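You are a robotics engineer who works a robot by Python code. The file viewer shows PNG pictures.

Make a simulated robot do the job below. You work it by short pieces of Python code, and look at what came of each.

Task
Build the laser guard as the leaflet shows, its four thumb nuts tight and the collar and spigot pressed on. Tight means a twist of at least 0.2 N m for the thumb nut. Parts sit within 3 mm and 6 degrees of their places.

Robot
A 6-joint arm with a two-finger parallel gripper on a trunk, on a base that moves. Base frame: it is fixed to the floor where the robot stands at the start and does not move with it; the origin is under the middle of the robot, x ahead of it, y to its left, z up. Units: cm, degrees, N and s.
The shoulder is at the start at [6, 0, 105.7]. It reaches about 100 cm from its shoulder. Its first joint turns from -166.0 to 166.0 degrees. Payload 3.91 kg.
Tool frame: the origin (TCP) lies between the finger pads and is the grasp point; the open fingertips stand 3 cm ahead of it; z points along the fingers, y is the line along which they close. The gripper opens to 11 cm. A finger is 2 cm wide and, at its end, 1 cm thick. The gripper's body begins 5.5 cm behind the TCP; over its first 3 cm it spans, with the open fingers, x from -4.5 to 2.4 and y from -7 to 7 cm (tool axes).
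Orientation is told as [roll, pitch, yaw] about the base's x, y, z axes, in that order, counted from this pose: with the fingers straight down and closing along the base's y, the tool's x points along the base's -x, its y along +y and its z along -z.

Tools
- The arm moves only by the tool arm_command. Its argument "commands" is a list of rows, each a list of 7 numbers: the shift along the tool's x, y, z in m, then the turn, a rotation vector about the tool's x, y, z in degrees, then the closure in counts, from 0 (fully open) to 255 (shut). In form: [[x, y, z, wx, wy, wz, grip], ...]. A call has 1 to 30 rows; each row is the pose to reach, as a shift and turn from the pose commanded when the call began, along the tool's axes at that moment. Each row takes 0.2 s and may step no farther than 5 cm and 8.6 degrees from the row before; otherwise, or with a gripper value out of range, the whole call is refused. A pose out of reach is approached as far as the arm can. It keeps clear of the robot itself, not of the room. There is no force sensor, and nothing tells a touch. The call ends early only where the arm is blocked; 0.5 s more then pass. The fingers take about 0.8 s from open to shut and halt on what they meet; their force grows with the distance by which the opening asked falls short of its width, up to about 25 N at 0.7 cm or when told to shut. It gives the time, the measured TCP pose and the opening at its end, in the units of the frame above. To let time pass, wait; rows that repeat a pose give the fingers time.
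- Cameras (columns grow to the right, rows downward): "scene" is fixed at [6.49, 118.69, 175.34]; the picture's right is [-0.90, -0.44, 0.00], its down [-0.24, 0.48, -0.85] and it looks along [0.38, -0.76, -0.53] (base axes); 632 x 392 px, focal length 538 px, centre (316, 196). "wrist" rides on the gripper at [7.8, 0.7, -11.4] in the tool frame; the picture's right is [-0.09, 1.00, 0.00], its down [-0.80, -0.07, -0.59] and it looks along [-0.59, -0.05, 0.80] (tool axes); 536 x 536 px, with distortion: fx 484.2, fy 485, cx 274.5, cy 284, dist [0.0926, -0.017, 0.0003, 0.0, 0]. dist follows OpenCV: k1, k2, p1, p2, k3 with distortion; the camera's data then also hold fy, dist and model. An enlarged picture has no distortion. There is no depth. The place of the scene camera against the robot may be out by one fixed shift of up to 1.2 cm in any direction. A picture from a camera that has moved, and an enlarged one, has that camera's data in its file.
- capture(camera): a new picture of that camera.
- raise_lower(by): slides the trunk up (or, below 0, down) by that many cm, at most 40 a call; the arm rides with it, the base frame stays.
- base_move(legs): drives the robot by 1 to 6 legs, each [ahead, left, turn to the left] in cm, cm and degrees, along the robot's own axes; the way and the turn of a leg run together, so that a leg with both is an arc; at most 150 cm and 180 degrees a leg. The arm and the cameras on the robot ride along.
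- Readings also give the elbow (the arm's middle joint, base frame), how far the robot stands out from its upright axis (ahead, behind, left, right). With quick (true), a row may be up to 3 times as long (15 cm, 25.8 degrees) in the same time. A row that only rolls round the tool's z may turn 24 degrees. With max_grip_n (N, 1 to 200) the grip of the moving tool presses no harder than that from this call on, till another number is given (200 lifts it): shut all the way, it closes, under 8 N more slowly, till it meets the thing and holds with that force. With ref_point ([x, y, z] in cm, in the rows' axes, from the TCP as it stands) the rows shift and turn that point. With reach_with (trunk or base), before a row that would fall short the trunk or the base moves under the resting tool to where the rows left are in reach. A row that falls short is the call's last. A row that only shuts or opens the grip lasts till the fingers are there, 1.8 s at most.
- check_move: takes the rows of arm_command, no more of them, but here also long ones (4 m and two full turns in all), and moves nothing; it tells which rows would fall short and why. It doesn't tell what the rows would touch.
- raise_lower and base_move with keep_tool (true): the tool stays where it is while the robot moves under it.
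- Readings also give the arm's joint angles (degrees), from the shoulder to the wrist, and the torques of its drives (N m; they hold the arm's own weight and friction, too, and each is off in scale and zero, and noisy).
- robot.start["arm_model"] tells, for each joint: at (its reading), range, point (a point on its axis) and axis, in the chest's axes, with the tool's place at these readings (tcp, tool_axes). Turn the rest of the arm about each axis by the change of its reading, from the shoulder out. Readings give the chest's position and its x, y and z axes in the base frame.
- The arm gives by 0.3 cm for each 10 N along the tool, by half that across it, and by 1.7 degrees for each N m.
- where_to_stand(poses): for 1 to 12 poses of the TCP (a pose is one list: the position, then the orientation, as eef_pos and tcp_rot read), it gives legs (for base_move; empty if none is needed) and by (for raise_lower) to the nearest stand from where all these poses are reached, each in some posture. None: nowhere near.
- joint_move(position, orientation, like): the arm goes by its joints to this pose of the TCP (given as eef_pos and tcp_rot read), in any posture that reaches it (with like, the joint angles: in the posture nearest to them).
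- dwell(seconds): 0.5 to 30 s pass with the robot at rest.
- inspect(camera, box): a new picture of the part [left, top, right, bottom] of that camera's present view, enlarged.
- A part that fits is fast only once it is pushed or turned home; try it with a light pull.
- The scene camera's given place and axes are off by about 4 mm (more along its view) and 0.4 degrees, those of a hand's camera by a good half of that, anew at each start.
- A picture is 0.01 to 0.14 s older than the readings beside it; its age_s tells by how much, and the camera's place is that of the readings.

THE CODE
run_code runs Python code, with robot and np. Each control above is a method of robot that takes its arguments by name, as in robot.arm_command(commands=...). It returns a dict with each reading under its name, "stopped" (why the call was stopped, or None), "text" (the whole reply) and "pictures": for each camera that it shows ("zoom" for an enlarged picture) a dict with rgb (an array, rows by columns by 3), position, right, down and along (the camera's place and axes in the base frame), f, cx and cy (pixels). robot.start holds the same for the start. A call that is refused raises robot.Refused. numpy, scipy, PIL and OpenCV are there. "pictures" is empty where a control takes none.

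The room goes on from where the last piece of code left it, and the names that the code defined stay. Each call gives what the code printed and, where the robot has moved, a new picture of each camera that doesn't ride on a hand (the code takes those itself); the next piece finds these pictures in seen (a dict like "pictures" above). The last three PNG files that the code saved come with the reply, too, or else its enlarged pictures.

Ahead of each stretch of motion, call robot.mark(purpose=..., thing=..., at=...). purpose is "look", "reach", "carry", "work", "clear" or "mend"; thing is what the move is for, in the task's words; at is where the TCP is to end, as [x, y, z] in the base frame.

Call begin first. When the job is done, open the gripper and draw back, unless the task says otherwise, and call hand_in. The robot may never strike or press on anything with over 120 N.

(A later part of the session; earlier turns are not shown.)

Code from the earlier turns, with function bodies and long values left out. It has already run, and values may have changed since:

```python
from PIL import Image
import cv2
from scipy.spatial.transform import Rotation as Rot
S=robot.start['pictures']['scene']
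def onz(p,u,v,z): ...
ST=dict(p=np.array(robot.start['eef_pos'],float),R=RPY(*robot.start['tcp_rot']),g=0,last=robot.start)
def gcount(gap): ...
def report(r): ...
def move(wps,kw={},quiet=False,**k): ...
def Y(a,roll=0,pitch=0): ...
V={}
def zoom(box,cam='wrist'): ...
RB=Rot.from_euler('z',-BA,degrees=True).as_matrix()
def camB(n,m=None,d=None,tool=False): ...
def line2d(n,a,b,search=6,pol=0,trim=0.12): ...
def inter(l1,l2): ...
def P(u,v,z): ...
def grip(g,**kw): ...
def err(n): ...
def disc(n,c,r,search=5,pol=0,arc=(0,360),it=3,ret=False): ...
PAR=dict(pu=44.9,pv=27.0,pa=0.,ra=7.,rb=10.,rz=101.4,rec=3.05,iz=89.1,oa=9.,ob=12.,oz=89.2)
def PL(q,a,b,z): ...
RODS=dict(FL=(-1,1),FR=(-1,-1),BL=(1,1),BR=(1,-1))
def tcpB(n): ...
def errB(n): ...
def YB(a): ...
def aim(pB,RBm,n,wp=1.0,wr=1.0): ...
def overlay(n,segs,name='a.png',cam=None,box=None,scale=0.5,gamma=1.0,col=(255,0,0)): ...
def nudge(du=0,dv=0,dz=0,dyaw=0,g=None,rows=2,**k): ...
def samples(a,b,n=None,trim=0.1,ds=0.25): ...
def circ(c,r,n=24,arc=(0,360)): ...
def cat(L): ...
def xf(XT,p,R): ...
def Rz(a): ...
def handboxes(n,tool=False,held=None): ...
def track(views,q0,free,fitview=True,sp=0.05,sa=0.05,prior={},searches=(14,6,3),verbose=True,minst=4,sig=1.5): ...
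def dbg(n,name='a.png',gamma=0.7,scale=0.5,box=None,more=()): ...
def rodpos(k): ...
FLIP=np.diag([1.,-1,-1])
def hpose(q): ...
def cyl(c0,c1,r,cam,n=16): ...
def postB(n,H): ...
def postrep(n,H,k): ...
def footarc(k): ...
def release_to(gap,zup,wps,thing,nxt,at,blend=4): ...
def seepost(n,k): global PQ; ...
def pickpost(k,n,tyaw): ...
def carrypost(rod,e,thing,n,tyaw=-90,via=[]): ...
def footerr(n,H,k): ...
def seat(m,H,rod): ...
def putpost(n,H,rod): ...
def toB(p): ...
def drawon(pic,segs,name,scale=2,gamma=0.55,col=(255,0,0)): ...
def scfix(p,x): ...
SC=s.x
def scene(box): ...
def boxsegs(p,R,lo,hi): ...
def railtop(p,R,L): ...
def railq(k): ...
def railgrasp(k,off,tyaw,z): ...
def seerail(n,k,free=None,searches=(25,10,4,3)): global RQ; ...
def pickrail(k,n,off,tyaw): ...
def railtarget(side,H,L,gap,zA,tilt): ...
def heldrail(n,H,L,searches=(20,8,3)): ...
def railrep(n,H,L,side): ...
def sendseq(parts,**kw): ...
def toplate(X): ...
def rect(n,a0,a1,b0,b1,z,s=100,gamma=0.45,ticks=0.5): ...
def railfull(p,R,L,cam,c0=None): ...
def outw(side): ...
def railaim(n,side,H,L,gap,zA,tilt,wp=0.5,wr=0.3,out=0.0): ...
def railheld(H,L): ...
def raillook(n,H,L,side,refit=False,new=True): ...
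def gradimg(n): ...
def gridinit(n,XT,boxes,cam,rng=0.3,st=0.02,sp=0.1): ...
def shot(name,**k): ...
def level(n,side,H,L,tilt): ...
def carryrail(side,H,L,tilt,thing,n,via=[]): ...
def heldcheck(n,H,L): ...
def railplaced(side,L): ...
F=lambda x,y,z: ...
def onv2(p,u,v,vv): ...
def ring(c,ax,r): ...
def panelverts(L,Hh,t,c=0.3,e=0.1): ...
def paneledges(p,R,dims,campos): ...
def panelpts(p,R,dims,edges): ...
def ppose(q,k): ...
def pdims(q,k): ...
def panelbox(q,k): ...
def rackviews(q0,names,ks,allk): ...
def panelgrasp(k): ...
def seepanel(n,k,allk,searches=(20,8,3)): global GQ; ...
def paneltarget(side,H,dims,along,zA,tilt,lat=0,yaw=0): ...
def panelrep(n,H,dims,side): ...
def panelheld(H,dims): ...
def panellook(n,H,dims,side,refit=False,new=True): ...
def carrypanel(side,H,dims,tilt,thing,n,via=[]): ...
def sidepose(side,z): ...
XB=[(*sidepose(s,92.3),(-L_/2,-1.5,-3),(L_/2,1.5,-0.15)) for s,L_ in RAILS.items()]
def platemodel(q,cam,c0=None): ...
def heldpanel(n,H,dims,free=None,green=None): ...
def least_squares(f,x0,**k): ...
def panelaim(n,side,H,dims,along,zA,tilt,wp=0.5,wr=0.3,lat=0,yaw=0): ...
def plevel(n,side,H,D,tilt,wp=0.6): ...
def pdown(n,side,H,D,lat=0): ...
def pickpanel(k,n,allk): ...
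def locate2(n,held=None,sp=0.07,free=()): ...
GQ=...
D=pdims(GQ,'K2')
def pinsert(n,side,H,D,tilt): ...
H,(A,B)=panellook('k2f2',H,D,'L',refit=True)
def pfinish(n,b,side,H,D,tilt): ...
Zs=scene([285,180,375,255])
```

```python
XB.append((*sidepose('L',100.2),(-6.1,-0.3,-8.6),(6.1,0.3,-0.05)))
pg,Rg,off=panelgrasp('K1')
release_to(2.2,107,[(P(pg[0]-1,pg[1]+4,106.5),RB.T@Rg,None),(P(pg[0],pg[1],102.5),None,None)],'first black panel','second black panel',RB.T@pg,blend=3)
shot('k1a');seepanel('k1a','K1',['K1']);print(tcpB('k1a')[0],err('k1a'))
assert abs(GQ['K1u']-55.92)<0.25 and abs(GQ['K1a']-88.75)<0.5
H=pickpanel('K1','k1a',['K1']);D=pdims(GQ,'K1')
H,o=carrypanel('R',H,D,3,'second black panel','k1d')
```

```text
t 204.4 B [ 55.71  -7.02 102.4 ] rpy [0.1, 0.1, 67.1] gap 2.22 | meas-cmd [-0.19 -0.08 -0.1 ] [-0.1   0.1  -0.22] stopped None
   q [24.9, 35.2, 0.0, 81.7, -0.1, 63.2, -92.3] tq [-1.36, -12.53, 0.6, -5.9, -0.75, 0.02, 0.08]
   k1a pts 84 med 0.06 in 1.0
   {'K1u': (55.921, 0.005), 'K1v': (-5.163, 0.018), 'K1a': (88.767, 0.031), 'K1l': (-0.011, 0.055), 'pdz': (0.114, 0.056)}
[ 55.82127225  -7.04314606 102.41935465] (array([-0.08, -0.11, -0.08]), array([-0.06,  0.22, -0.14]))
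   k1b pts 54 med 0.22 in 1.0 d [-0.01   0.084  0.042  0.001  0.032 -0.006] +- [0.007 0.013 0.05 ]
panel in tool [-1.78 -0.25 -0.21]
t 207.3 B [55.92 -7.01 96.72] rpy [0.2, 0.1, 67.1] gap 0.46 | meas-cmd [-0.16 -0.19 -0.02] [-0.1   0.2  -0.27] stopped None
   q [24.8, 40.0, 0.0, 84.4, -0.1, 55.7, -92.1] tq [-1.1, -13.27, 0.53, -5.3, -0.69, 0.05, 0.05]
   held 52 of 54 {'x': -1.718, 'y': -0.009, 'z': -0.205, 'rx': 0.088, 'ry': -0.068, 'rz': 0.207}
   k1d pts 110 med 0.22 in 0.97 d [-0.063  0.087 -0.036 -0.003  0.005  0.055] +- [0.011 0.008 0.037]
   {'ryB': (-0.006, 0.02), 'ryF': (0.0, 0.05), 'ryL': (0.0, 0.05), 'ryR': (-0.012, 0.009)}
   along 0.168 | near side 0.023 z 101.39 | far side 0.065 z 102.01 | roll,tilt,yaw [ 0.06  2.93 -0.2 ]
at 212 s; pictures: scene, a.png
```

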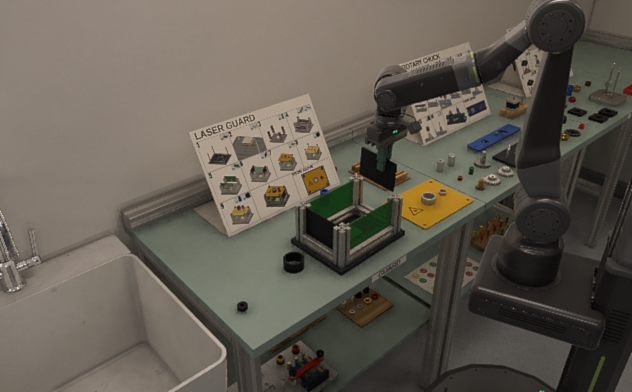

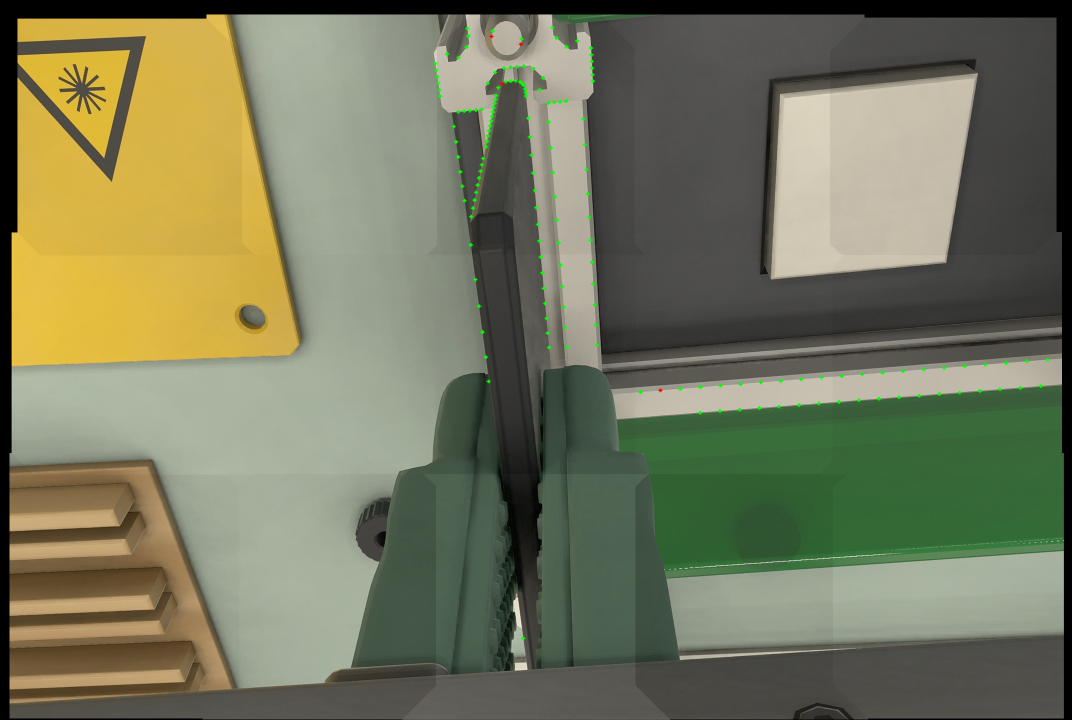

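```python
sendseq([([panelaim('k1d','R',H,D,-0.05,100.6,3,wp=0.5,wr=0.3)],dict(minrows=2)),([panelaim('k1d','R',H,D,-0.05,99.75,3,wp=0.5,wr=0.3)],dict(minrows=2))])
H,(A,B)=panellook('k1f',H,D,'R',refit=True);print(errB('k1f')[0])
if A[2]<100.05 and abs(B[1])<0.16:
    pfinish('k1f','k1','R',H,D,3)
    Zs=scene([325,160,415,235]);drawon(Zs,[],'b.png',gamma=0.7,scale=1.5)
```

```text
t 213.2 B [ 42.45  17.11 108.27] rpy [-0.1, -2.8, -20.7] gap 0.46 | meas-cmd [-0.1  -0.16 -0.05] [-0.2   0.17 -0.42] stopped None
   q [-10.4, 16.3, 0.0, 98.6, -1.7, 62.6, 31.5] tq [-1.62, -7.18, 0.64, -6.25, -0.87, 0.02, 0.07]
   held 49 of 55 {'x': -1.724, 'y': -0.01, 'z': -0.223, 'rx': 0.062, 'ry': 0.005, 'rz': 0.218}
   k1f pts 103 med 0.32 in 0.93 d [-0.015  0.093 -0.002 -0.039 -0.001  0.029] +- [0.01  0.008 0.034]
   {'ryB': (-0.008, 0.02), 'ryF': (0.0, 0.05), 'ryL': (0.0, 0.05), 'ryR': (-0.043, 0.01)}
   along -0.010 | near side 0.072 z 99.76 | far side 0.126 z 100.36 | roll,tilt,yaw [ 0.06  2.84 -0.26]
[-0.11631421 -0.09375859  0.02222032]
t 214.3 B [ 42.86  17.15 107.43] rpy [0.0, -0.2, -20.6] gap 0.46 | meas-cmd [-0.04 -0.15 -0.04] [-0.06 -0.2  -0.29] stopped None
   q [-9.4, 18.5, 0.0, 97.1, -0.2, 64.3, 29.9] tq [-0.92, -7.9, 0.66, -6.29, -0.8, 0.1, 0.03]
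   held 51 of 56 {'x': -1.712, 'y': -0.009, 'z': -0.222, 'rx': 0.084, 'ry': -0.074, 'rz': 0.253}
   k1g pts 113 med 0.26 in 0.96 d [ 0.002  0.029  0.025 -0.    -0.003  0.044] +- [0.009 0.007 0.032]
   {'ryB': (-0.016, 0.02), 'ryF': (0.0, 0.05), 'ryL': (0.0, 0.05), 'ryR': (-0.015, 0.007)}
   along -0.049 | near side 0.066 z 99.05 | far side 0.119 z 99.10 | roll,tilt,yaw [ 0.12  0.21 -0.25]
t 216.2 B [ 42.78  17.18 100.01] rpy [-0.1, 0.1, -20.4] gap 0.46 | meas-cmd [-0.08 -0.1   0.13] [-0.18  0.02 -0.13] stopped None
   q [-9.4, 25.5, 0.0, 102.6, 0.0, 52.1, 29.6] tq [-0.9, -8.47, 0.38, -4.18, -0.61, 0.19, 0.08]
   k1h pts 109 med 0.22 in 0.95 d [ 0.031  0.056 -0.01  -0.028 -0.006  0.025] +- [0.003 0.004 0.011]
   {'ryB': (-0.018, 0.018), 'ryF': (0.0, 0.05), 'ryL': (0.0, 0.05), 'ryR': (0.015, 0.01)}
   along 0.072 | near side 0.052 z 91.62 | far side 0.078 z 91.59 | roll,tilt,yaw [ 0.19 -0.11 -0.12]
[-0.05870892 -0.05609299  0.10566137]
at 216 s; pictures: scene, a.png, b.png
```

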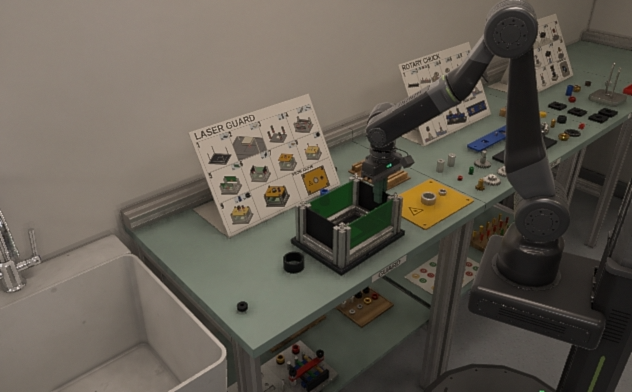

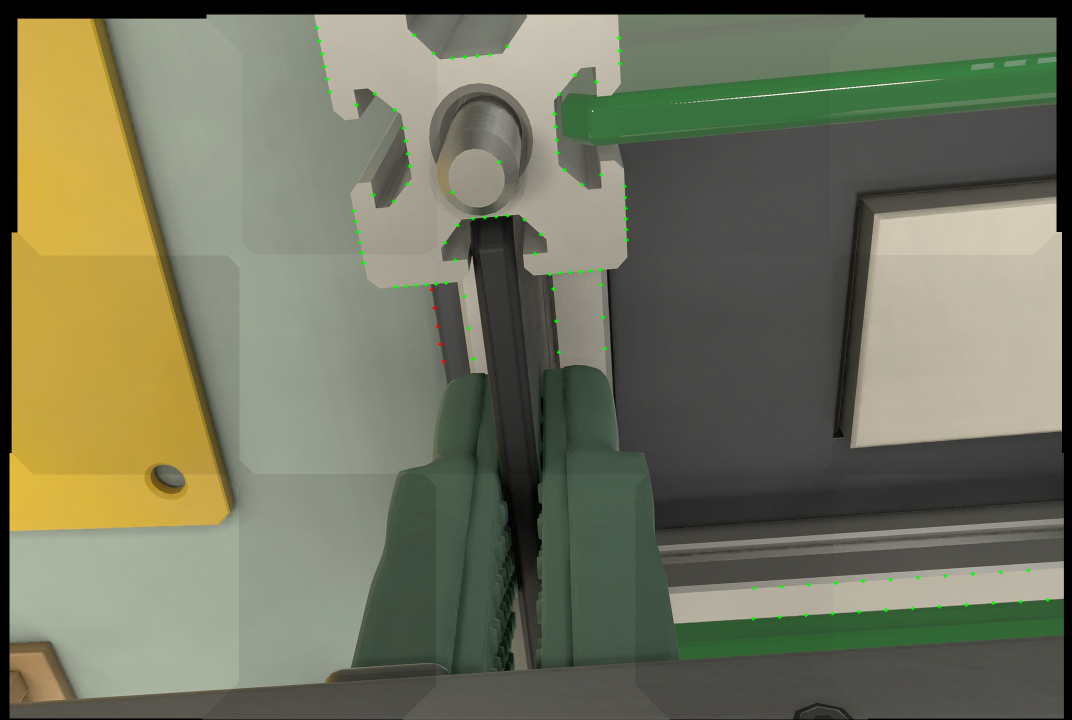

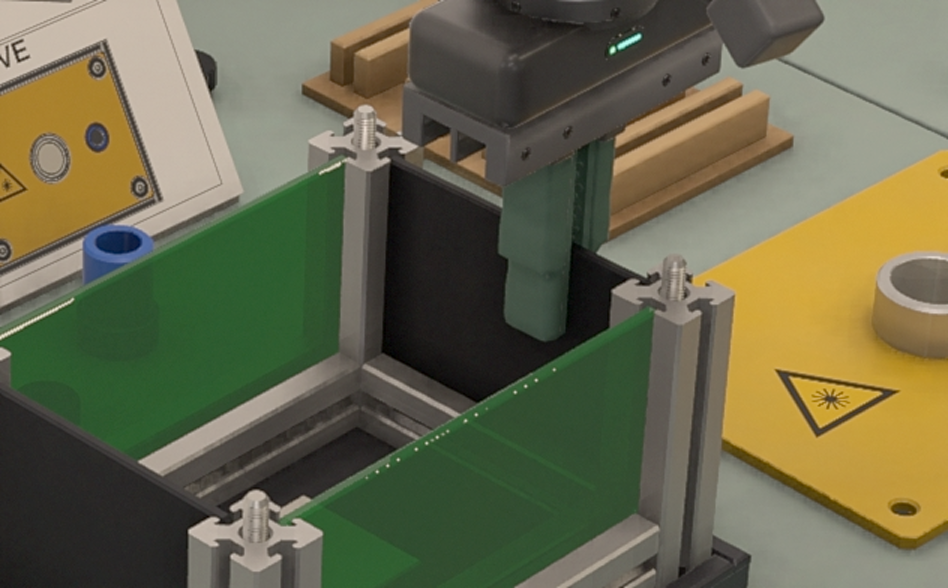

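```python
XB.append((*sidepose('R',100.2),(-6.1,-0.3,-8.6),(6.1,0.3,-0.05)))
a=overlay('lid1',[],name=None,box=(470,15,790,235),scale=1.3,gamma=0.8);b=overlay('k1h',[],name=None,box=(120,430,240,540),scale=2.6,gamma=0.8)
Image.fromarray(np.hstack([a,b[:a.shape[0]]])).save('a.png')
for n,qs in(('lid1',[(353,23),(518,366),(1004,172)]),('k1h',[(166,479)]),('k1d',[(251,318)]),('p4d',[(165,412)]),('p3d',[(827,378)]),('s1d',[(197,328)])):
    print(n,[np.round(onz(camB(n),2*x,2*y,88.2),2).tolist() for x,y in qs])
for z in(89.5,90,90.4): print(z,[np.round(onz(camB('lid1'),2*x,2*y,z),2).tolist() for x,y in[(701,110),(638,112),(764,108),(520,185),(488,186),(552,184)]])
Zs=scene([385,175,475,235]);drawon(Zs,[],'b.png',gamma=0.8,scale=1.5)
```

```text
lid1 [[33.86, -12.99, 88.2], [47.75, -13.45, 88.2], [48.42, 6.56, 88.2]]
k1h [[48.3, 6.48, 88.2]]
k1d [[48.34, 6.47, 88.2]]
p4d [[34.28, 6.99, 88.2]]
p3d [[48.27, 6.49, 88.2]]
s1d [[48.28, 6.46, 88.2]]
89.5 [[41.25, -3.1, 89.5], [40.38, -5.12, 89.5], [42.12, -1.08, 89.5], [40.84, -9.95, 89.5], [40.38, -11.03, 89.5], [41.3, -8.88, 89.5]]
90 [[41.13, -3.12, 90.0], [40.27, -5.12, 90.0], [41.99, -1.13, 90.0], [40.72, -9.88, 90.0], [40.27, -10.94, 90.0], [41.18, -8.82, 90.0]]
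90.4 [[41.03, -3.14, 90.4], [40.18, -5.12, 90.4], [41.88, -1.17, 90.4], [40.63, -9.83, 90.4], [40.18, -10.88, 90.4], [41.08, -8.78, 90.4]]
at 216 s; pictures: a.png, b.png
```

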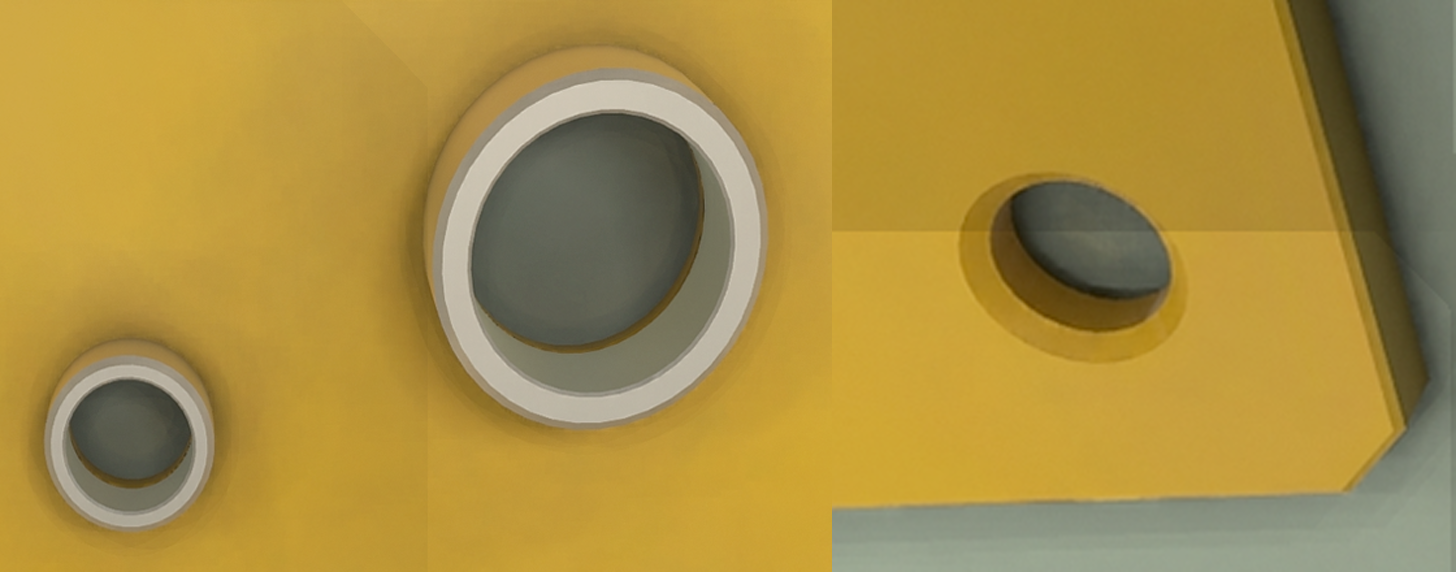

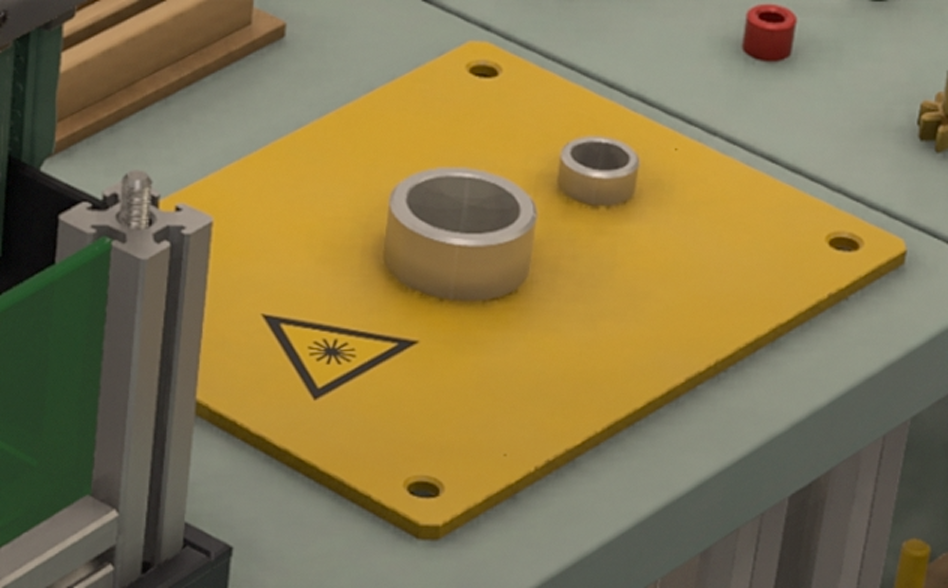

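```python
def lidpts(p,R,q,o,holes=True,dense=1):
    """p: middle of the lid's top face; o: camera in lid axes (fixed)"""
    parts=[circ([0,0,q['bh']],q['bri'],n=48*dense),circ([0,0,q['bh']],q['bro'],n=48*dense),circ([q['sa'],q['sb'],q['sh']],q['sri'],n=32*dense),circ([q['sa'],q['sb'],q['sh']],q['sro'],n=32*dense)]
    if holes:
        for a,b in RODS.values(): parts.append(circ([7*a,10*b,0],q['hr'],n=28))
        for ins,a,b in((o[0]>-8,(-8.5,-11),(-8.5,11)),(o[0]<8,(8.5,-11),(8.5,11)),(o[1]>-11,(-8,-11.5),(8,-11.5)),(o[1]<11,(-8,11.5),(8,11.5))):
            if ins: parts.append(samples([*a,-0.05],[*b,-0.05],n=30,trim=0))
    return xf(cat(parts),p,R)
LQ=dict(u=41.05,v=-3.23,a=-1.9,z=88.25,bh=2.0,bri=1.7,bro=2.09,sa=0,sb=-6.7,sh=1.2,sri=0.83,sro=1.05,hr=0.6)
def lidview(n,q0):
    o=Rz(-q0['a'])@(camB(n)['position']-[q0['u'],q0['v'],q0['z']])
    return (lambda q,c:lidpts(np.array([q['u'],q['v'],q['z']]),Rz(q['a']),q,o),handboxes(n),False)
c=camB('lid1')
def ell3(n,c_,r,z,pol):
    cc,a,b,sd=disc(n,c_,r,pol=pol,ret=True,search=8);X=onz(camB(n),*cc,z);dist=np.linalg.norm(X-camB(n)['position']);print(n,np.round(X,2),'r',round(min(a,b)/camB(n)['f']*dist*((X-camB(n)['position'])@camB(n)['along'])/dist,3),round(max(a,b)/camB(n)['f']*((X-camB(n)['position'])@camB(n)['along']),3),round(sd,2))
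# polygon picks on the enlarged picture -> top plane
def pk(x,y,z): return onz(c,940+x/1.3,30+y/1.3,z)
for nm,z,qs in(('big in',90.25,[(471,265),(734,237),(612,110),(592,395)]),('big out',90.25,[(442,270),(760,233),(615,80),(590,422)]),('small in',89.45,[(69,443),(192,442),(131,379),(131,512)]),('small out',89.45,[(55,445),(206,443),(131,364),(131,526)])):
    X=np.array([pk(x,y,z) for x,y in qs]);s=least_squares(lambda t:np.hypot(X[:,0]-t[0],X[:,1]-t[1])-t[2],[*X.mean(0)[:2],1]);print(nm,np.round(s.x,3))
```

```text
big in [41.19  -3.159  1.735]
big out [41.186 -3.181  2.09 ]
small in [40.912 -9.977  0.886]
small out [40.912 -9.977  1.082]
at 216 s; pictures: none, as the robot has not moved
```

```python
V['lid1'].pop('d',None)
LQ.update(u=41.13,v=-3.2,bri=1.735,bro=2.09,sb=-6.8,sri=0.886,sro=1.08)
LQ=track({'lid1':lidview('lid1',LQ)},LQ,['u','v','a','z','hr','sa','sb'],fitview=False,searches=(10,5,3))
names=['lid1','k1h','k1d','p4d','p3d','s1d']
for n in names[1:]: V[n]['d0']=V[n]['d'].copy()
LQ=track({n:lidview(n,LQ) for n in names},LQ,list(LQ),searches=(8,4,3),sp=0.06,prior={'bh':(2.0,0.3),'sh':(1.2,0.3),'sa':(0,0.02)})
for n in names[1:]: V[n]['d']=V[n]['d0']
dbg('lid1');
```

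```text
lid1 pts 252 med 0.72 in 0.64
   {'u': (41.188, 0.006), 'v': (-3.235, 0.004), 'a': (-2.002, 0.042), 'z': (88.315, 0.016), 'hr': (0.432, 0.008), 'sa': (-0.053, 0.01), 'sb': (-6.816, 0.01)}
   lid1 pts 293 med 0.21 in 0.87 d [-0.025  0.035  0.054  0.012  0.005 -0.005] +- [0.035 0.032 0.041]
   k1h pts 12 med 0.94 in 0.58 d [ 0.031  0.02   0.007  0.002 -0.005  0.005] +- [0.042 0.037 0.052]
   k1d pts 12 med 0.5 in 0.75 d [-0.022  0.034 -0.021  0.012  0.007 -0.   ] +- [0.04  0.037 0.055]
   p4d pts 45 med 0.35 in 0.67 d [ 0.053 -0.023 -0.037  0.004 -0.028  0.025] +- [0.042 0.04  0.052]
   p3d pts 35 med 0.31 in 0.97 d [ 0.011 -0.034  0.007 -0.01  -0.004 -0.007] +- [0.036 0.036 0.044]
   s1d pts 12 med 0.8 in 0.67 d [-0.049 -0.032 -0.011 -0.005  0.011 -0.008] +- [0.04  0.037 0.054]
   {'u': (41.108, 0.03), 'v': (-3.2, 0.03), 'a': (-1.947, 0.052), 'z': (88.355, 0.04), 'bh': (2.274, 0.029), 'bri': (1.74, 0.004), 'bro': (2.075, 0.004), 'sa': (0.001, 0.019), 'sb': (-6.793, 0.013), 'sh': (1.278, 0.086), 'sri': (0.92, 0.006), 'sro': (1.097, 0.005), 'hr': (0.465, 0.004)}
at 216 s; pictures: a.png
```

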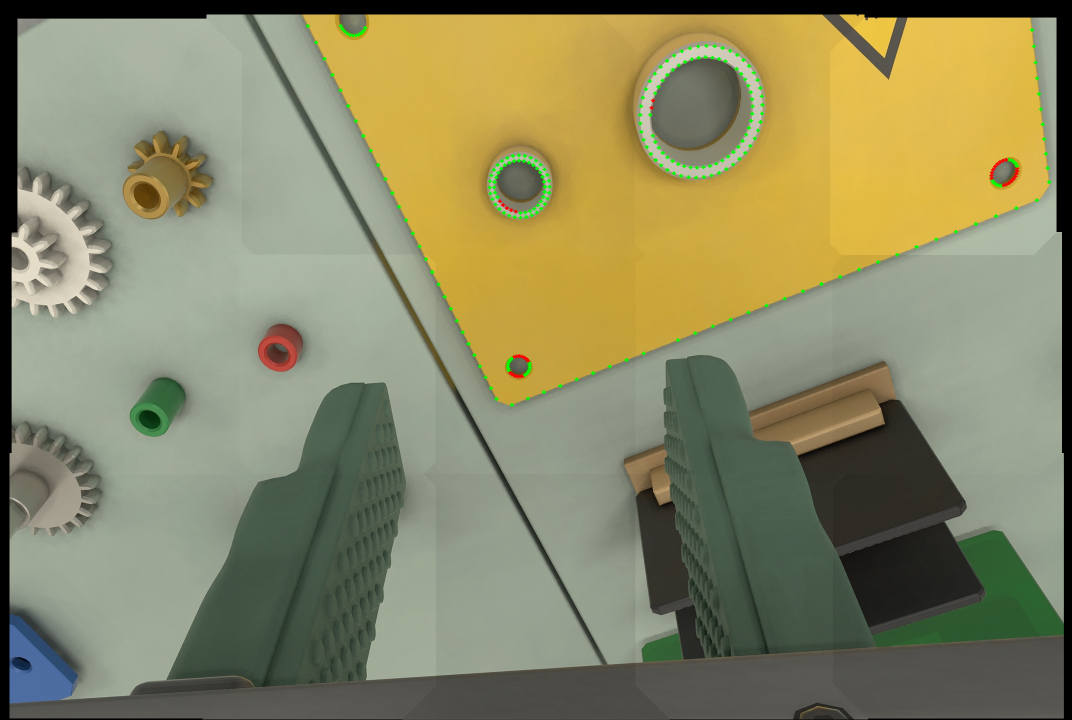

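```python
LQ.update(hr=0.62,sa=0,sb=-6.8)
release_to(2.2,107,[(P(41.5,6,106.5),Y(LQ['a']),gcount(5)),(P(LQ['u'],LQ['v'],102),None,gcount(6))],'second black panel','lid',P(LQ['u'],LQ['v'],91.6),blend=3)
shot('lida')
def lidview(n,q0):
    o=Rz(-q0['a'])@(camB(n)['position']-[q0['u'],q0['v'],q0['z']])
    return (lambda q,c:lidpts(np.array([q['u'],q['v'],q['z']]),Rz(q['a']),q,o),handboxes(n),False)
vw=lidview('lida',LQ);V['lida']['d']=np.r_[gridinit('lida',vw[0](LQ,None),vw[1],camB('lida')),0,0,0]
LQ=track({n:lidview(n,LQ) for n in('lid1','lida')},LQ,list(LQ),searches=(5,3,2.5),sp=0.05,prior={'bh':(2.2,0.3),'sh':(1.3,0.3),'sa':(0,0.01),'hr':(0.62,0.02)})
dbg('lida');print(tcpB('lida')[0],errB('lida')[0])
```

```text
t 219.6 B [ 40.99  -3.14 101.88] rpy [-0.1, 0.1, -23.7] gap 5.93 | meas-cmd [-0.12  0.06 -0.12] [-0.1   0.1  -0.35] stopped None
   q [20.0, 19.0, 0.0, 107.8, -0.3, 53.2, 3.5] tq [-1.09, -6.86, 0.76, -5.53, -0.71, 0.07, 0.07]
   lid1 pts 289 med 0.14 in 0.99 d [-0.046  0.017 -0.006  0.01   0.009 -0.019] +- [0.037 0.037 0.036]
   lida pts 207 med 0.16 in 0.99 d [ 0.046 -0.017  0.006  0.045 -0.035  0.024] +- [0.037 0.037 0.036]
   {'u': (41.093, 0.038), 'v': (-3.219, 0.037), 'a': (-1.951, 0.045), 'z': (88.31, 0.036), 'bh': (2.231, 0.02), 'bri': (1.743, 0.003), 'bro': (2.075, 0.003), 'sa': (0.003, 0.008), 'sb': (-6.797, 0.009), 'sh': (1.228, 0.031), 'sri': (0.927, 0.004), 'sro': (1.098, 0.003), 'hr': (0.591, 0.005)}
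[ 40.98538203  -3.16733819 101.86048437] [-0.12237067  0.03247609 -0.13951563]
at 220 s; pictures: scene, a.png
```

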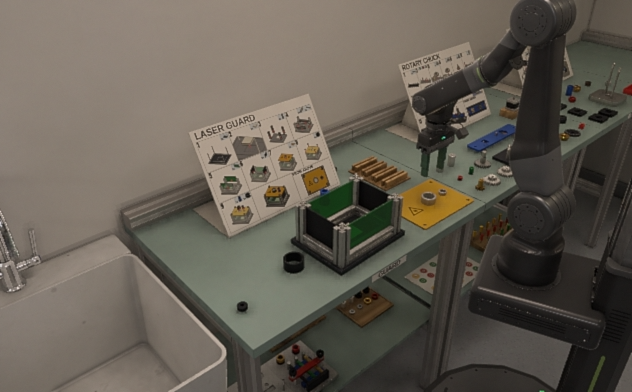

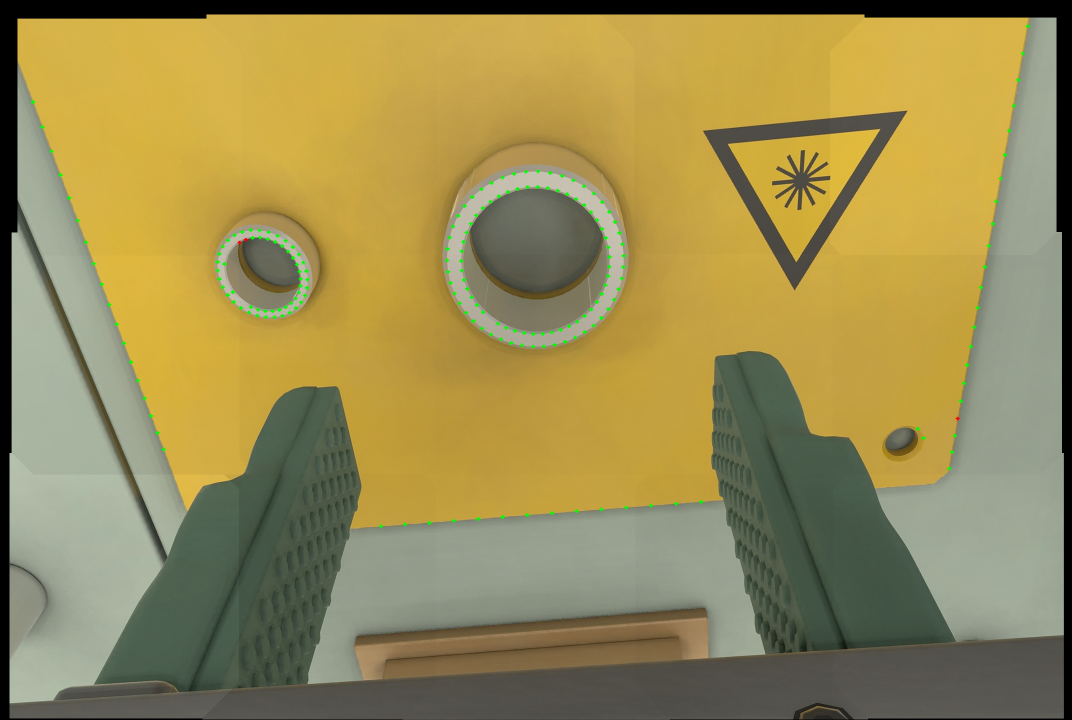

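```python
def tri_lines(qs):
    Ls=[line2d('lida',qs[i],qs[(i+1)%3],search=5) for i in range(3)];c=camB('lida')
    return np.array([Rz(-LQ['a'])@(onz(c,*inter(Ls[i-1],Ls[i]),LQ['z'])-[LQ['u'],LQ['v'],LQ['z']]) for i in range(3)])
TRI=[tri_lines([(703,131),(908,111),(795,290)]),tri_lines([(728,144),(881,129),(796,263)])];print(np.round(TRI,2))
TRIP=cat([samples(T[i],T[(i+1)%3],n=20,trim=0.06) for T in TRI for i in range(3)])
def lidheldpts(q): 
    p,R=hpose(q);return cat([lidpts(p,R,LQ,None,holes=False),xf(TRIP,p,R)])
def heldlid(n,H,searches=(12,5,3)):
    c0=camB(n,tool=True);hb=handboxes(n,tool=True);d=gridinit(n,lidheldpts(H),hb,c0,rng=0.36,sp=0.3);H=dict(H);H['x']-=d[0];H['y']-=d[1];H['z']-=d[2]
    return track({n:(lambda q,c:lidheldpts(q),hb,True)},H,list(H),fitview=False,searches=searches,minst=3)
p,R=aim([LQ['u'],LQ['v'],91.62],YB(LQ['a']),'lida',wp=0.4,wr=0)
move([(p+[0,0,3],R,None),(p,R,None)],step=3,quiet=True)
r=grip(255);assert 4.1<r['finger_gap']<4.6
shot('lidb');pp,RR=tcpB('lidb');e=RR.T@(np.array([LQ['u'],LQ['v'],LQ['z']])-pp);print(e)
# lid axes: x along +u ; in the hand that is a half turn about z
FLIP0=FLIP;FLIP=np.diag([-1.,1,-1])
H=heldlid('lidb',dict(x=e[0],y=0,z=e[2],rx=0,ry=0,rz=0));dbg('lidb','b.png')
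def lidtarget(H,zbot,da=0,db=0):
    hp,hR=hpose(H);Rt=Rz(PAR['pa'])@hR.T;return PL(PAR,da,db,zbot+0.5)-Rt@hp,Rt
pt,Rt=lidtarget(H,102.6)
robot.mark(purpose='carry',thing='lid',at=(RB.T@lidtarget(H,100.3)[0]).tolist())
move([(ST['p']*[1,1,0]+[0,0,108.5],None,None),(RB.T@(pt+[0,0,2.2]),RB.T@Rt,None),(RB.T@pt,None,None)],blend=2,step=3.6)
shot('lidd');H=heldlid('lidd',H);dbg('lidd')
Zl=scene([290,160,415,250]);drawon(Zl,[],'c.png',gamma=0.7,scale=1.6)
```

```text
[[[-2.06  4.2   0.  ]
  [-2.06  9.01  0.  ]
  [ 2.09  6.6   0.  ]]

 [[-1.71  4.79  0.  ]
  [-1.71  8.42  0.  ]
  [ 1.34  6.6   0.  ]]]
t 222.3 B [41.21 -3.18 91.76] rpy [-0.1, 0.2, -23.5] gap 4.37 | meas-cmd [0.07 0.05 0.08] [-0.09  0.2  -0.15] stopped None
   q [20.4, 32.4, 0.0, 112.7, -0.3, 35.1, 3.1] tq [-1.21, -9.85, 0.65, -3.67, -0.62, 0.06, 0.17]
[0.07138584 0.04275907 3.47132677]
   lidb pts 232 med 0.21 in 0.95
   {'x': (0.127, 0.003), 'y': (-0.004, 0.002), 'z': (3.402, 0.004), 'rx': (-0.144, 0.044), 'ry': (-0.255, 0.155), 'rz': (-0.143, 0.026)}
t 226.5 B [ 44.37  27.18 106.43] rpy [-0.4, 0.4, -20.9] gap 4.37 | meas-cmd [-0.19 -0.11 -0.07] [-0.26  0.14 -0.23] stopped None
   q [-19.2, 26.5, 0.0, 87.9, -0.1, 66.1, 40.0] tq [-0.89, -11.9, 0.6, -8.05, -0.95, 0.17, 0.03]
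   lidd pts 241 med 0.19 in 0.95
   {'x': (0.12, 0.003), 'y': (-0.004, 0.002), 'z': (3.402, 0.003), 'rx': (-0.078, 0.038), 'ry': (-0.373, 0.128), 'rz': (-0.143, 0.024)}
at 227 s; pictures: scene, b.png, a.png, c.png
```

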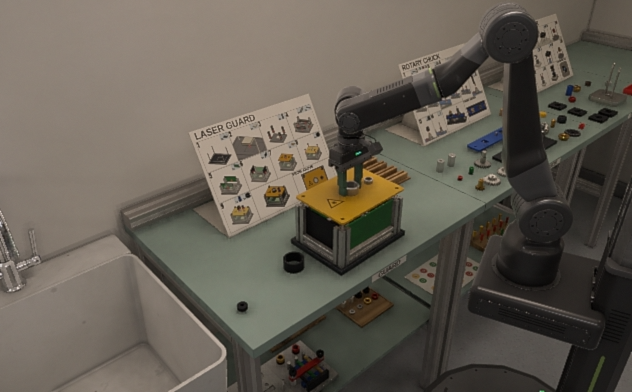

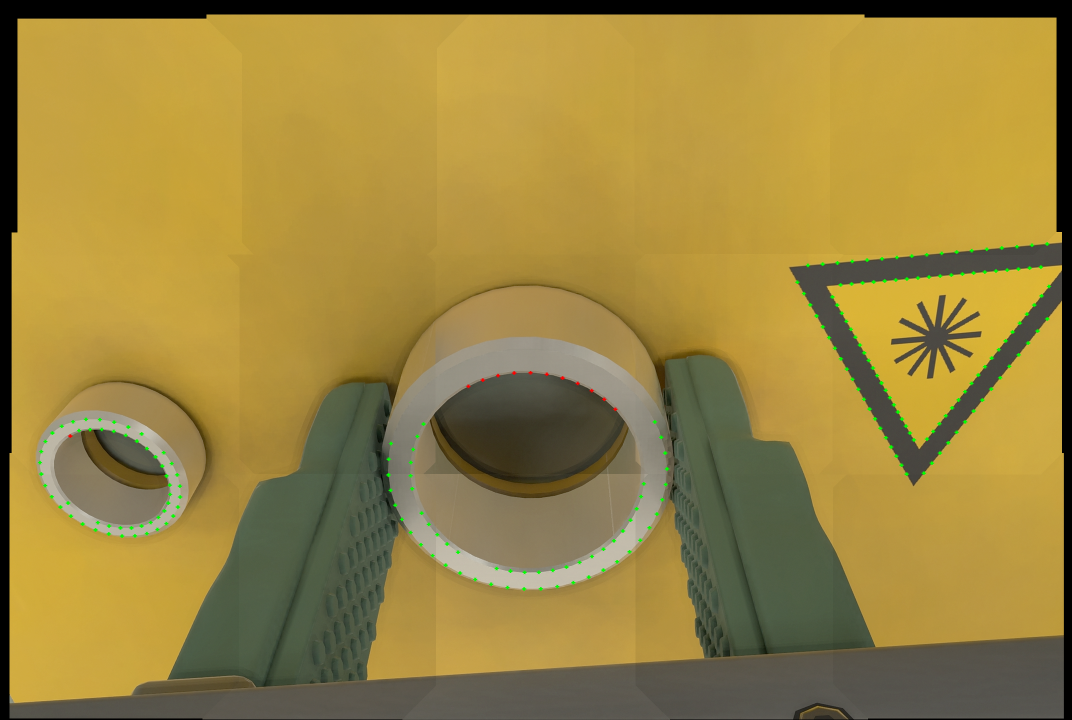

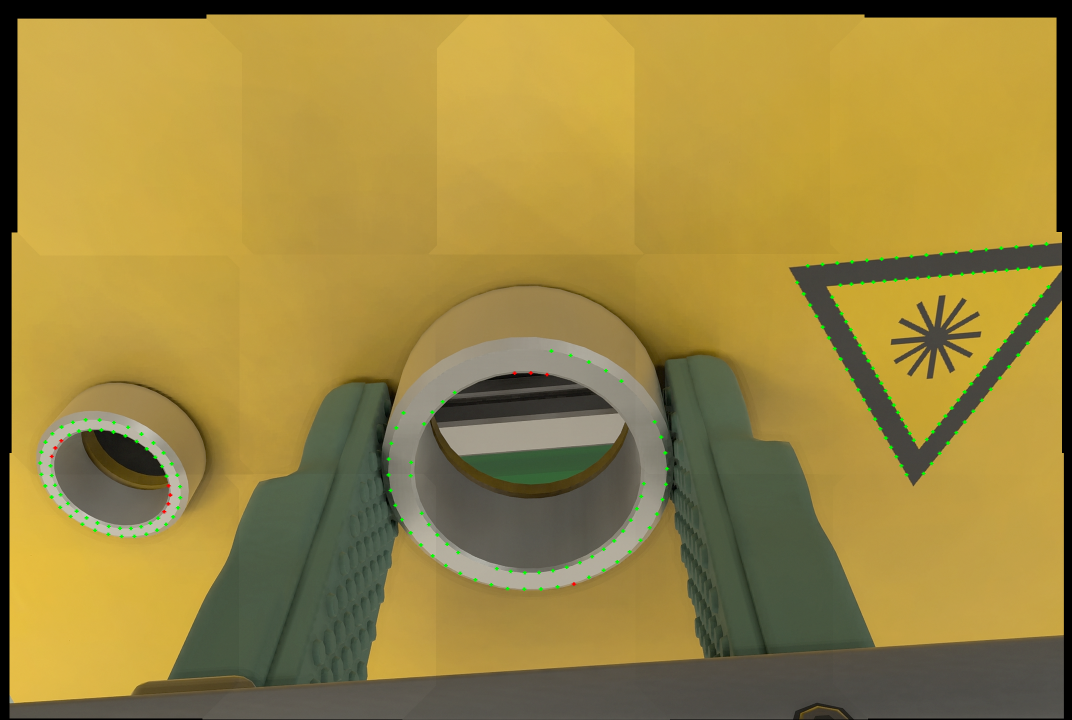

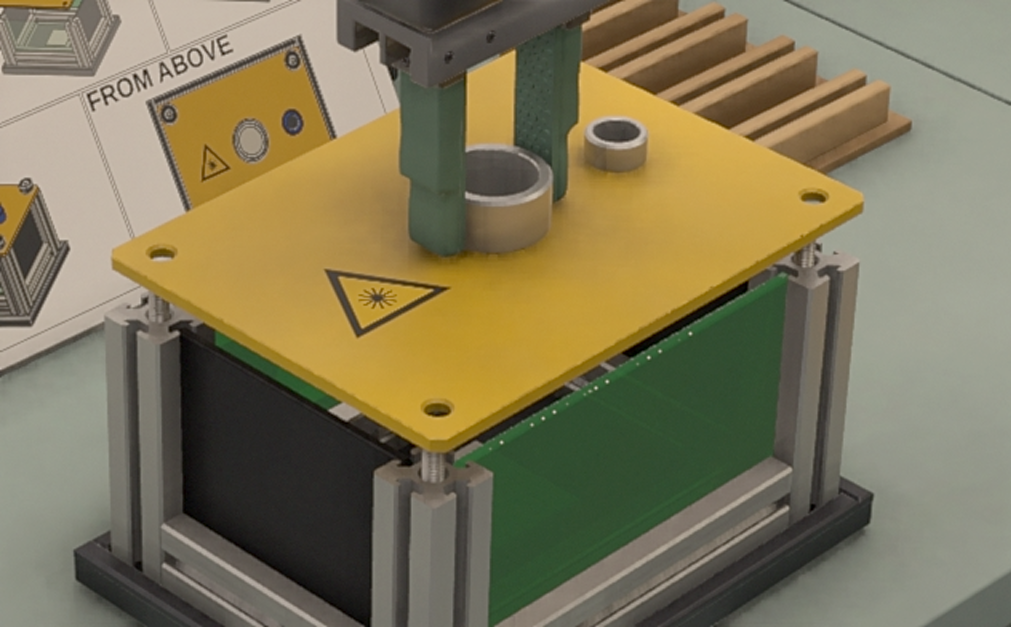

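```python
_camB=camB
def camB(n,m=None,d=None,tool=False):
    v=V[n]
    if 'fixed' in v:
        c=v['fixed'];d=v.get('d') if d is None else d
        if d is None: return c
        return scfix(c,d)
    return _camB(n,m,d,tool)
def sceneshot(name,box,k=12):
    x0,y0,x1,y1=box;f=538.5*k;cx=(316-x0)*k+70;cy=(196-y0)*k+70;big=np.zeros((1440,2144,3),np.uint8);best=np.full((1440,2144),-1.,np.float32)
    for y in np.linspace(y0-2,y1+2-65,max(int(np.ceil((y1-y0+4)/58)),1)).astype(int):
        for x in np.linspace(x0-2,x1+2-105,max(int(np.ceil((x1-x0+4)/98)),1)).astype(int):
            z=zoom([x,y,x+105,y+65],'scene');s=f/z['f'];M=np.array([[s,0,cx-s*z['cx']+(s-1)*.5],[0,s,cy-s*z['cy']+(s-1)*.5]]);h,wd=z['rgb'].shape[:2]
            wt=np.minimum(np.minimum(np.arange(h),h-1-np.arange(h))[:,None],np.minimum(np.arange(wd),wd-1-np.arange(wd))[None]).astype(np.float32)
            im=cv2.warpAffine(z['rgb'],M,(2144,1440),flags=cv2.INTER_CUBIC);ww=cv2.warpAffine(wt,M,(2144,1440),borderValue=-2);m=ww>best;big[m]=im[m];best[m]=ww[m]
    c=scfix(toB(dict(S,rgb=big,f=f,cx=cx,cy=cy)),SC);V[name]=dict(big=c,fixed=c,read=ST['last'])
def lidB(n,H): return postB(n,H)
def lidrep(p,R):
    out=[]
    for k,(a,b) in RODS.items():
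        X=p+R@[7*a,10*b,-0.5];d=toplate(X)-[7*a,10*b,0];out.append(d);print('  ',k,np.round(d,2),end='')
    print();return np.array(out)
p,R=lidB('lidd',H);lidrep(p,R)
sceneshot('sl1',[285,165,412,278])
def frameS(q,c):
    parts=[]
    # plate's lower and upper front and left edges, posts' upright edges
    for a,b in(((-9.5,-12.3),(-9.5,12.3)),((-9.3,12.5),(9.3,12.5))):
        parts.append(samples(PL(PAR,*a,q['bz']),PL(PAR,*b,q['bz']),n=40,trim=0.02))
    parts.append(samples(PL(PAR,8.5,11.38,90),PL(PAR,8.5,11.38,99.8),n=30));parts.append(samples(PL(PAR,-8.38,-11.5,90),PL(PAR,-8.38,-11.5,99.8),n=30))
    parts.append(samples(PL(PAR,9.5,12.5,88),PL(PAR,9.5,12.5,89.4),n=6));parts.append(samples(PL(PAR,-9.5,-12.5,88),PL(PAR,-9.5,-12.5,89.4),n=6))
    for k in('FL','FR','BL'):
        t=rodpos(k);parts.append(cyl([t[0],t[1],100.45],[t[0],t[1],100.95],0.4,c,n=5))
    return cat(parts)
def lidS(q,c):
    p=PL(PAR,q['da'],q['db'],q['z']);R=Rz(PAR['pa']+q['a'])@Rot.from_rotvec([q['rx'],q['ry'],0],degrees=True).as_matrix()
    parts=[samples([8.45,-3,-0.03],[8.45,11,-0.03],n=25),samples([-8,-11.45,-0.03],[6,-11.45,-0.03],n=25),samples([-8.5,-11,-0.45],[-8.5,11,-0.45],n=40),samples([-8,11.5,-0.45],[8,11.5,-0.45],n=30),TRIP]
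    return xf(cat(parts),p,R)
track({'sl1':(frameS,[],False)},dict(bz=87.8),[],searches=(14,7,4),sp=0.3,sa=0.003);m1=V['sl1']['dbg']
e=Rot.from_matrix(Rz(-PAR['pa'])@R).as_rotvec(degrees=True);t=toplate(p);LS=dict(da=t[0],db=t[1],z=t[2],a=e[2],rx=e[0],ry=e[1]);print(LS)
q=track({'sl1':(lidS,[],False)},LS,['da','db','a'],fitview=False,searches=(14,7,4));dbg('sl1',more=[m1]);
```

```text
FL [-8.0000e-02 -1.2000e-01  1.0253e+02]   FR [ -0.17  -0.12 102.65]   BL [-8.0000e-02 -1.8000e-01  1.0252e+02]   BR [ -0.17  -0.18 102.64]
   sl1 pts 118 med 0.46 in 0.86 d [ 0.179 -0.161 -0.271  0.    -0.     0.   ] +- [0.036 0.04  0.049]
{'da': np.float64(-0.12129985964992197), 'db': np.float64(-0.1487676182448206), 'z': np.float64(103.0838909152452), 'a': np.float64(-0.2622934096031737), 'rx': np.float64(-0.3297184776063732), 'ry': np.float64(0.05283266477179776)}
   sl1 pts 206 med 0.77 in 0.63
   {'da': (-0.207, 0.008), 'db': (0.018, 0.007), 'a': (-0.439, 0.08)}
at 227 s; pictures: a.png
```

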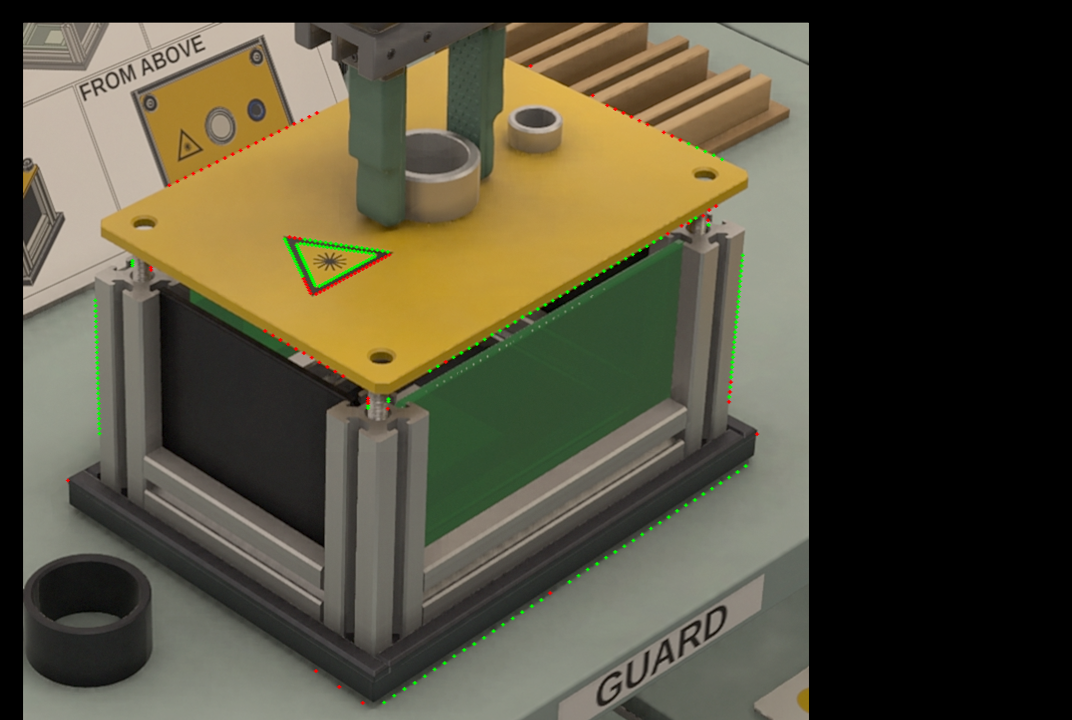

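```python
def lidaim(n,H,z,wp=0.5,wr=0.4,da=0,db=0):
    pt,Rt=lidtarget(H,z,da,db);p,R=aim(pt,Rt,n,wp=wp,wr=wr);return p,R,None
print(errB('lidd')[0])
move([lidaim('lidd',H,101.9,wp=0.55,wr=0.6)],minrows=2)
def lidlook(n,s):
    shot(n);Hn=heldlid(n,H);p,R=lidB(n,Hn);np.set_printoptions(suppress=True);lidrep(p,R);print(errB(n)[0])
    sceneshot(s,[285,165,412,278]);V[s]['d']=V['sl1']['d'].copy()
    e=Rot.from_matrix(Rz(-PAR['pa'])@R).as_rotvec(degrees=True);t=toplate(p);LS=dict(da=t[0],db=t[1],z=t[2],a=e[2],rx=e[0],ry=e[1]);print({k:round(float(x),3) for k,x in LS.items()})
    q=track({s:(lidS,[],False)},LS,['da','db','a'],fitview=False,searches=(14,7,4));overlay(s,[],'b.png',box=(60,30,800,480),scale=0.8);return Hn
H=lidlook('lide','sl2')
```

```text
[-0.1163272  -0.13502079 -0.01730745]
t 227.4 B [ 44.61  27.28 105.79] rpy [-0.2, 0.5, -20.7] gap 4.37 | meas-cmd [-0.01 -0.09 -0.02] [-0.28  0.23 -0.19] stopped None
   q [-19.1, 27.1, 0.0, 88.1, 0.3, 65.2, 39.3] tq [-1.36, -12.43, 0.68, -7.91, -1.03, 0.21, 0.07]
   lide pts 236 med 0.19 in 0.95
   {'x': (0.12, 0.003), 'y': (-0.005, 0.002), 'z': (3.402, 0.003), 'rx': (-0.076, 0.038), 'ry': (-0.369, 0.129), 'rz': (-0.144, 0.024)}
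   FL [  0.03  -0.01 101.94]   FR [  0.05  -0.01 101.94]   BL [  0.03   0.01 101.89]   BR [  0.05   0.01 101.89]
[-0.00701688 -0.07103621  0.00241368]
{'da': 0.046, 'db': 0.001, 'z': 102.412, 'a': 0.061, 'rx': -0.005, 'ry': 0.194}
   sl2 pts 204 med 0.73 in 0.67
   {'da': (-0.059, 0.008), 'db': (-0.028, 0.007), 'a': (-0.207, 0.071)}
at 227 s; pictures: scene, b.png
```

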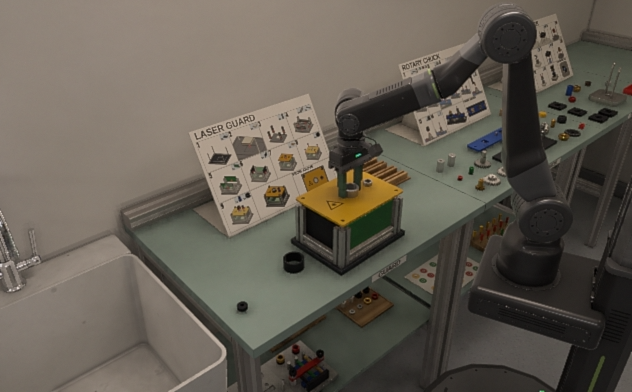

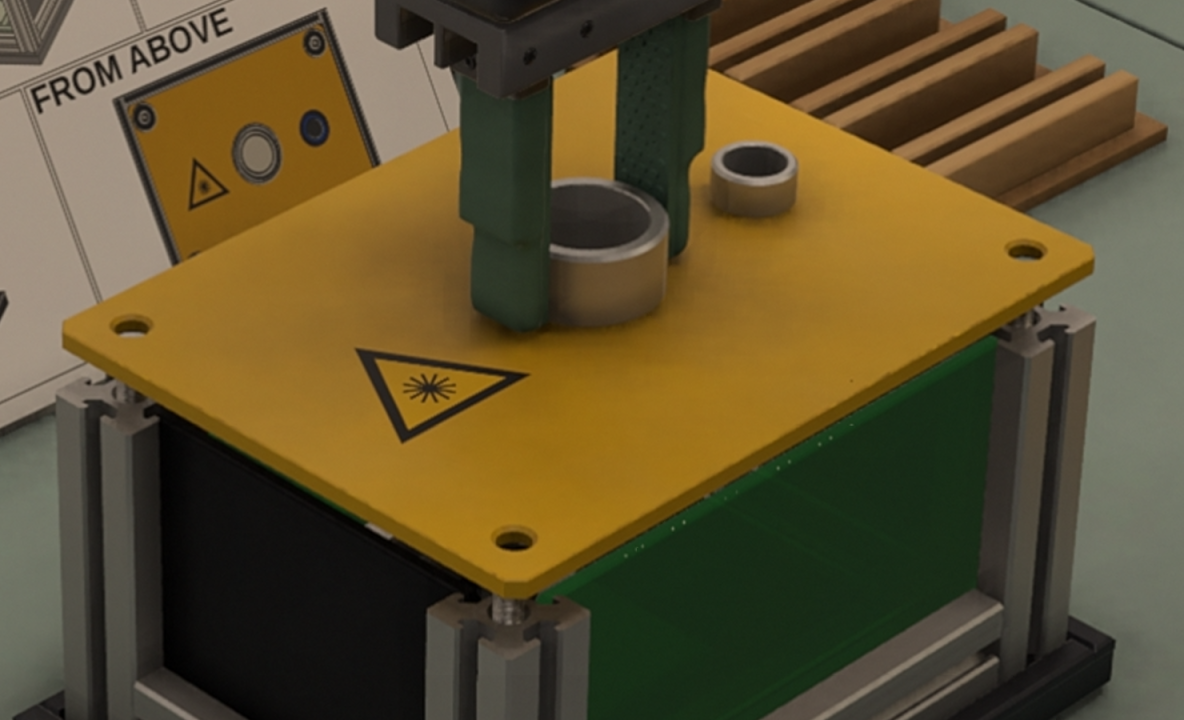

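```python
nudge(0,0,-0.95,rows=3)
H=lidlook('lidf','sl3')
```

```text
t 228.2 B [ 44.63  27.28 104.77] rpy [-0.2, 0.6, -20.7] gap 4.37 | meas-cmd [ 0.01 -0.09 -0.09] [-0.28  0.33 -0.19] stopped None
   q [-19.0, 27.8, 0.0, 88.8, 0.3, 63.8, 39.3] tq [-1.33, -12.59, 0.39, -7.44, -1.0, 0.04, 0.07]
   lidf pts 239 med 0.19 in 0.95
   {'x': (0.12, 0.003), 'y': (-0.004, 0.002), 'z': (3.402, 0.003), 'rx': (-0.08, 0.038), 'ry': (-0.362, 0.131), 'rz': (-0.145, 0.024)}
   FL [  0.01   0.   100.94]   FR [  0.02   0.   100.95]   BL [  0.01   0.   100.87]   BR [  0.02   0.   100.88]
[-0.03185467 -0.06937226 -0.04921599]
{'da': 0.017, 'db': 0.003, 'z': 101.41, 'a': 0.014, 'rx': -0.02, 'ry': 0.263}
   sl3 pts 217 med 0.74 in 0.65
   {'da': (0.103, 0.008), 'db': (-0.063, 0.006), 'a': (-0.135, 0.071)}
at 228 s; pictures: scene, b.png
```

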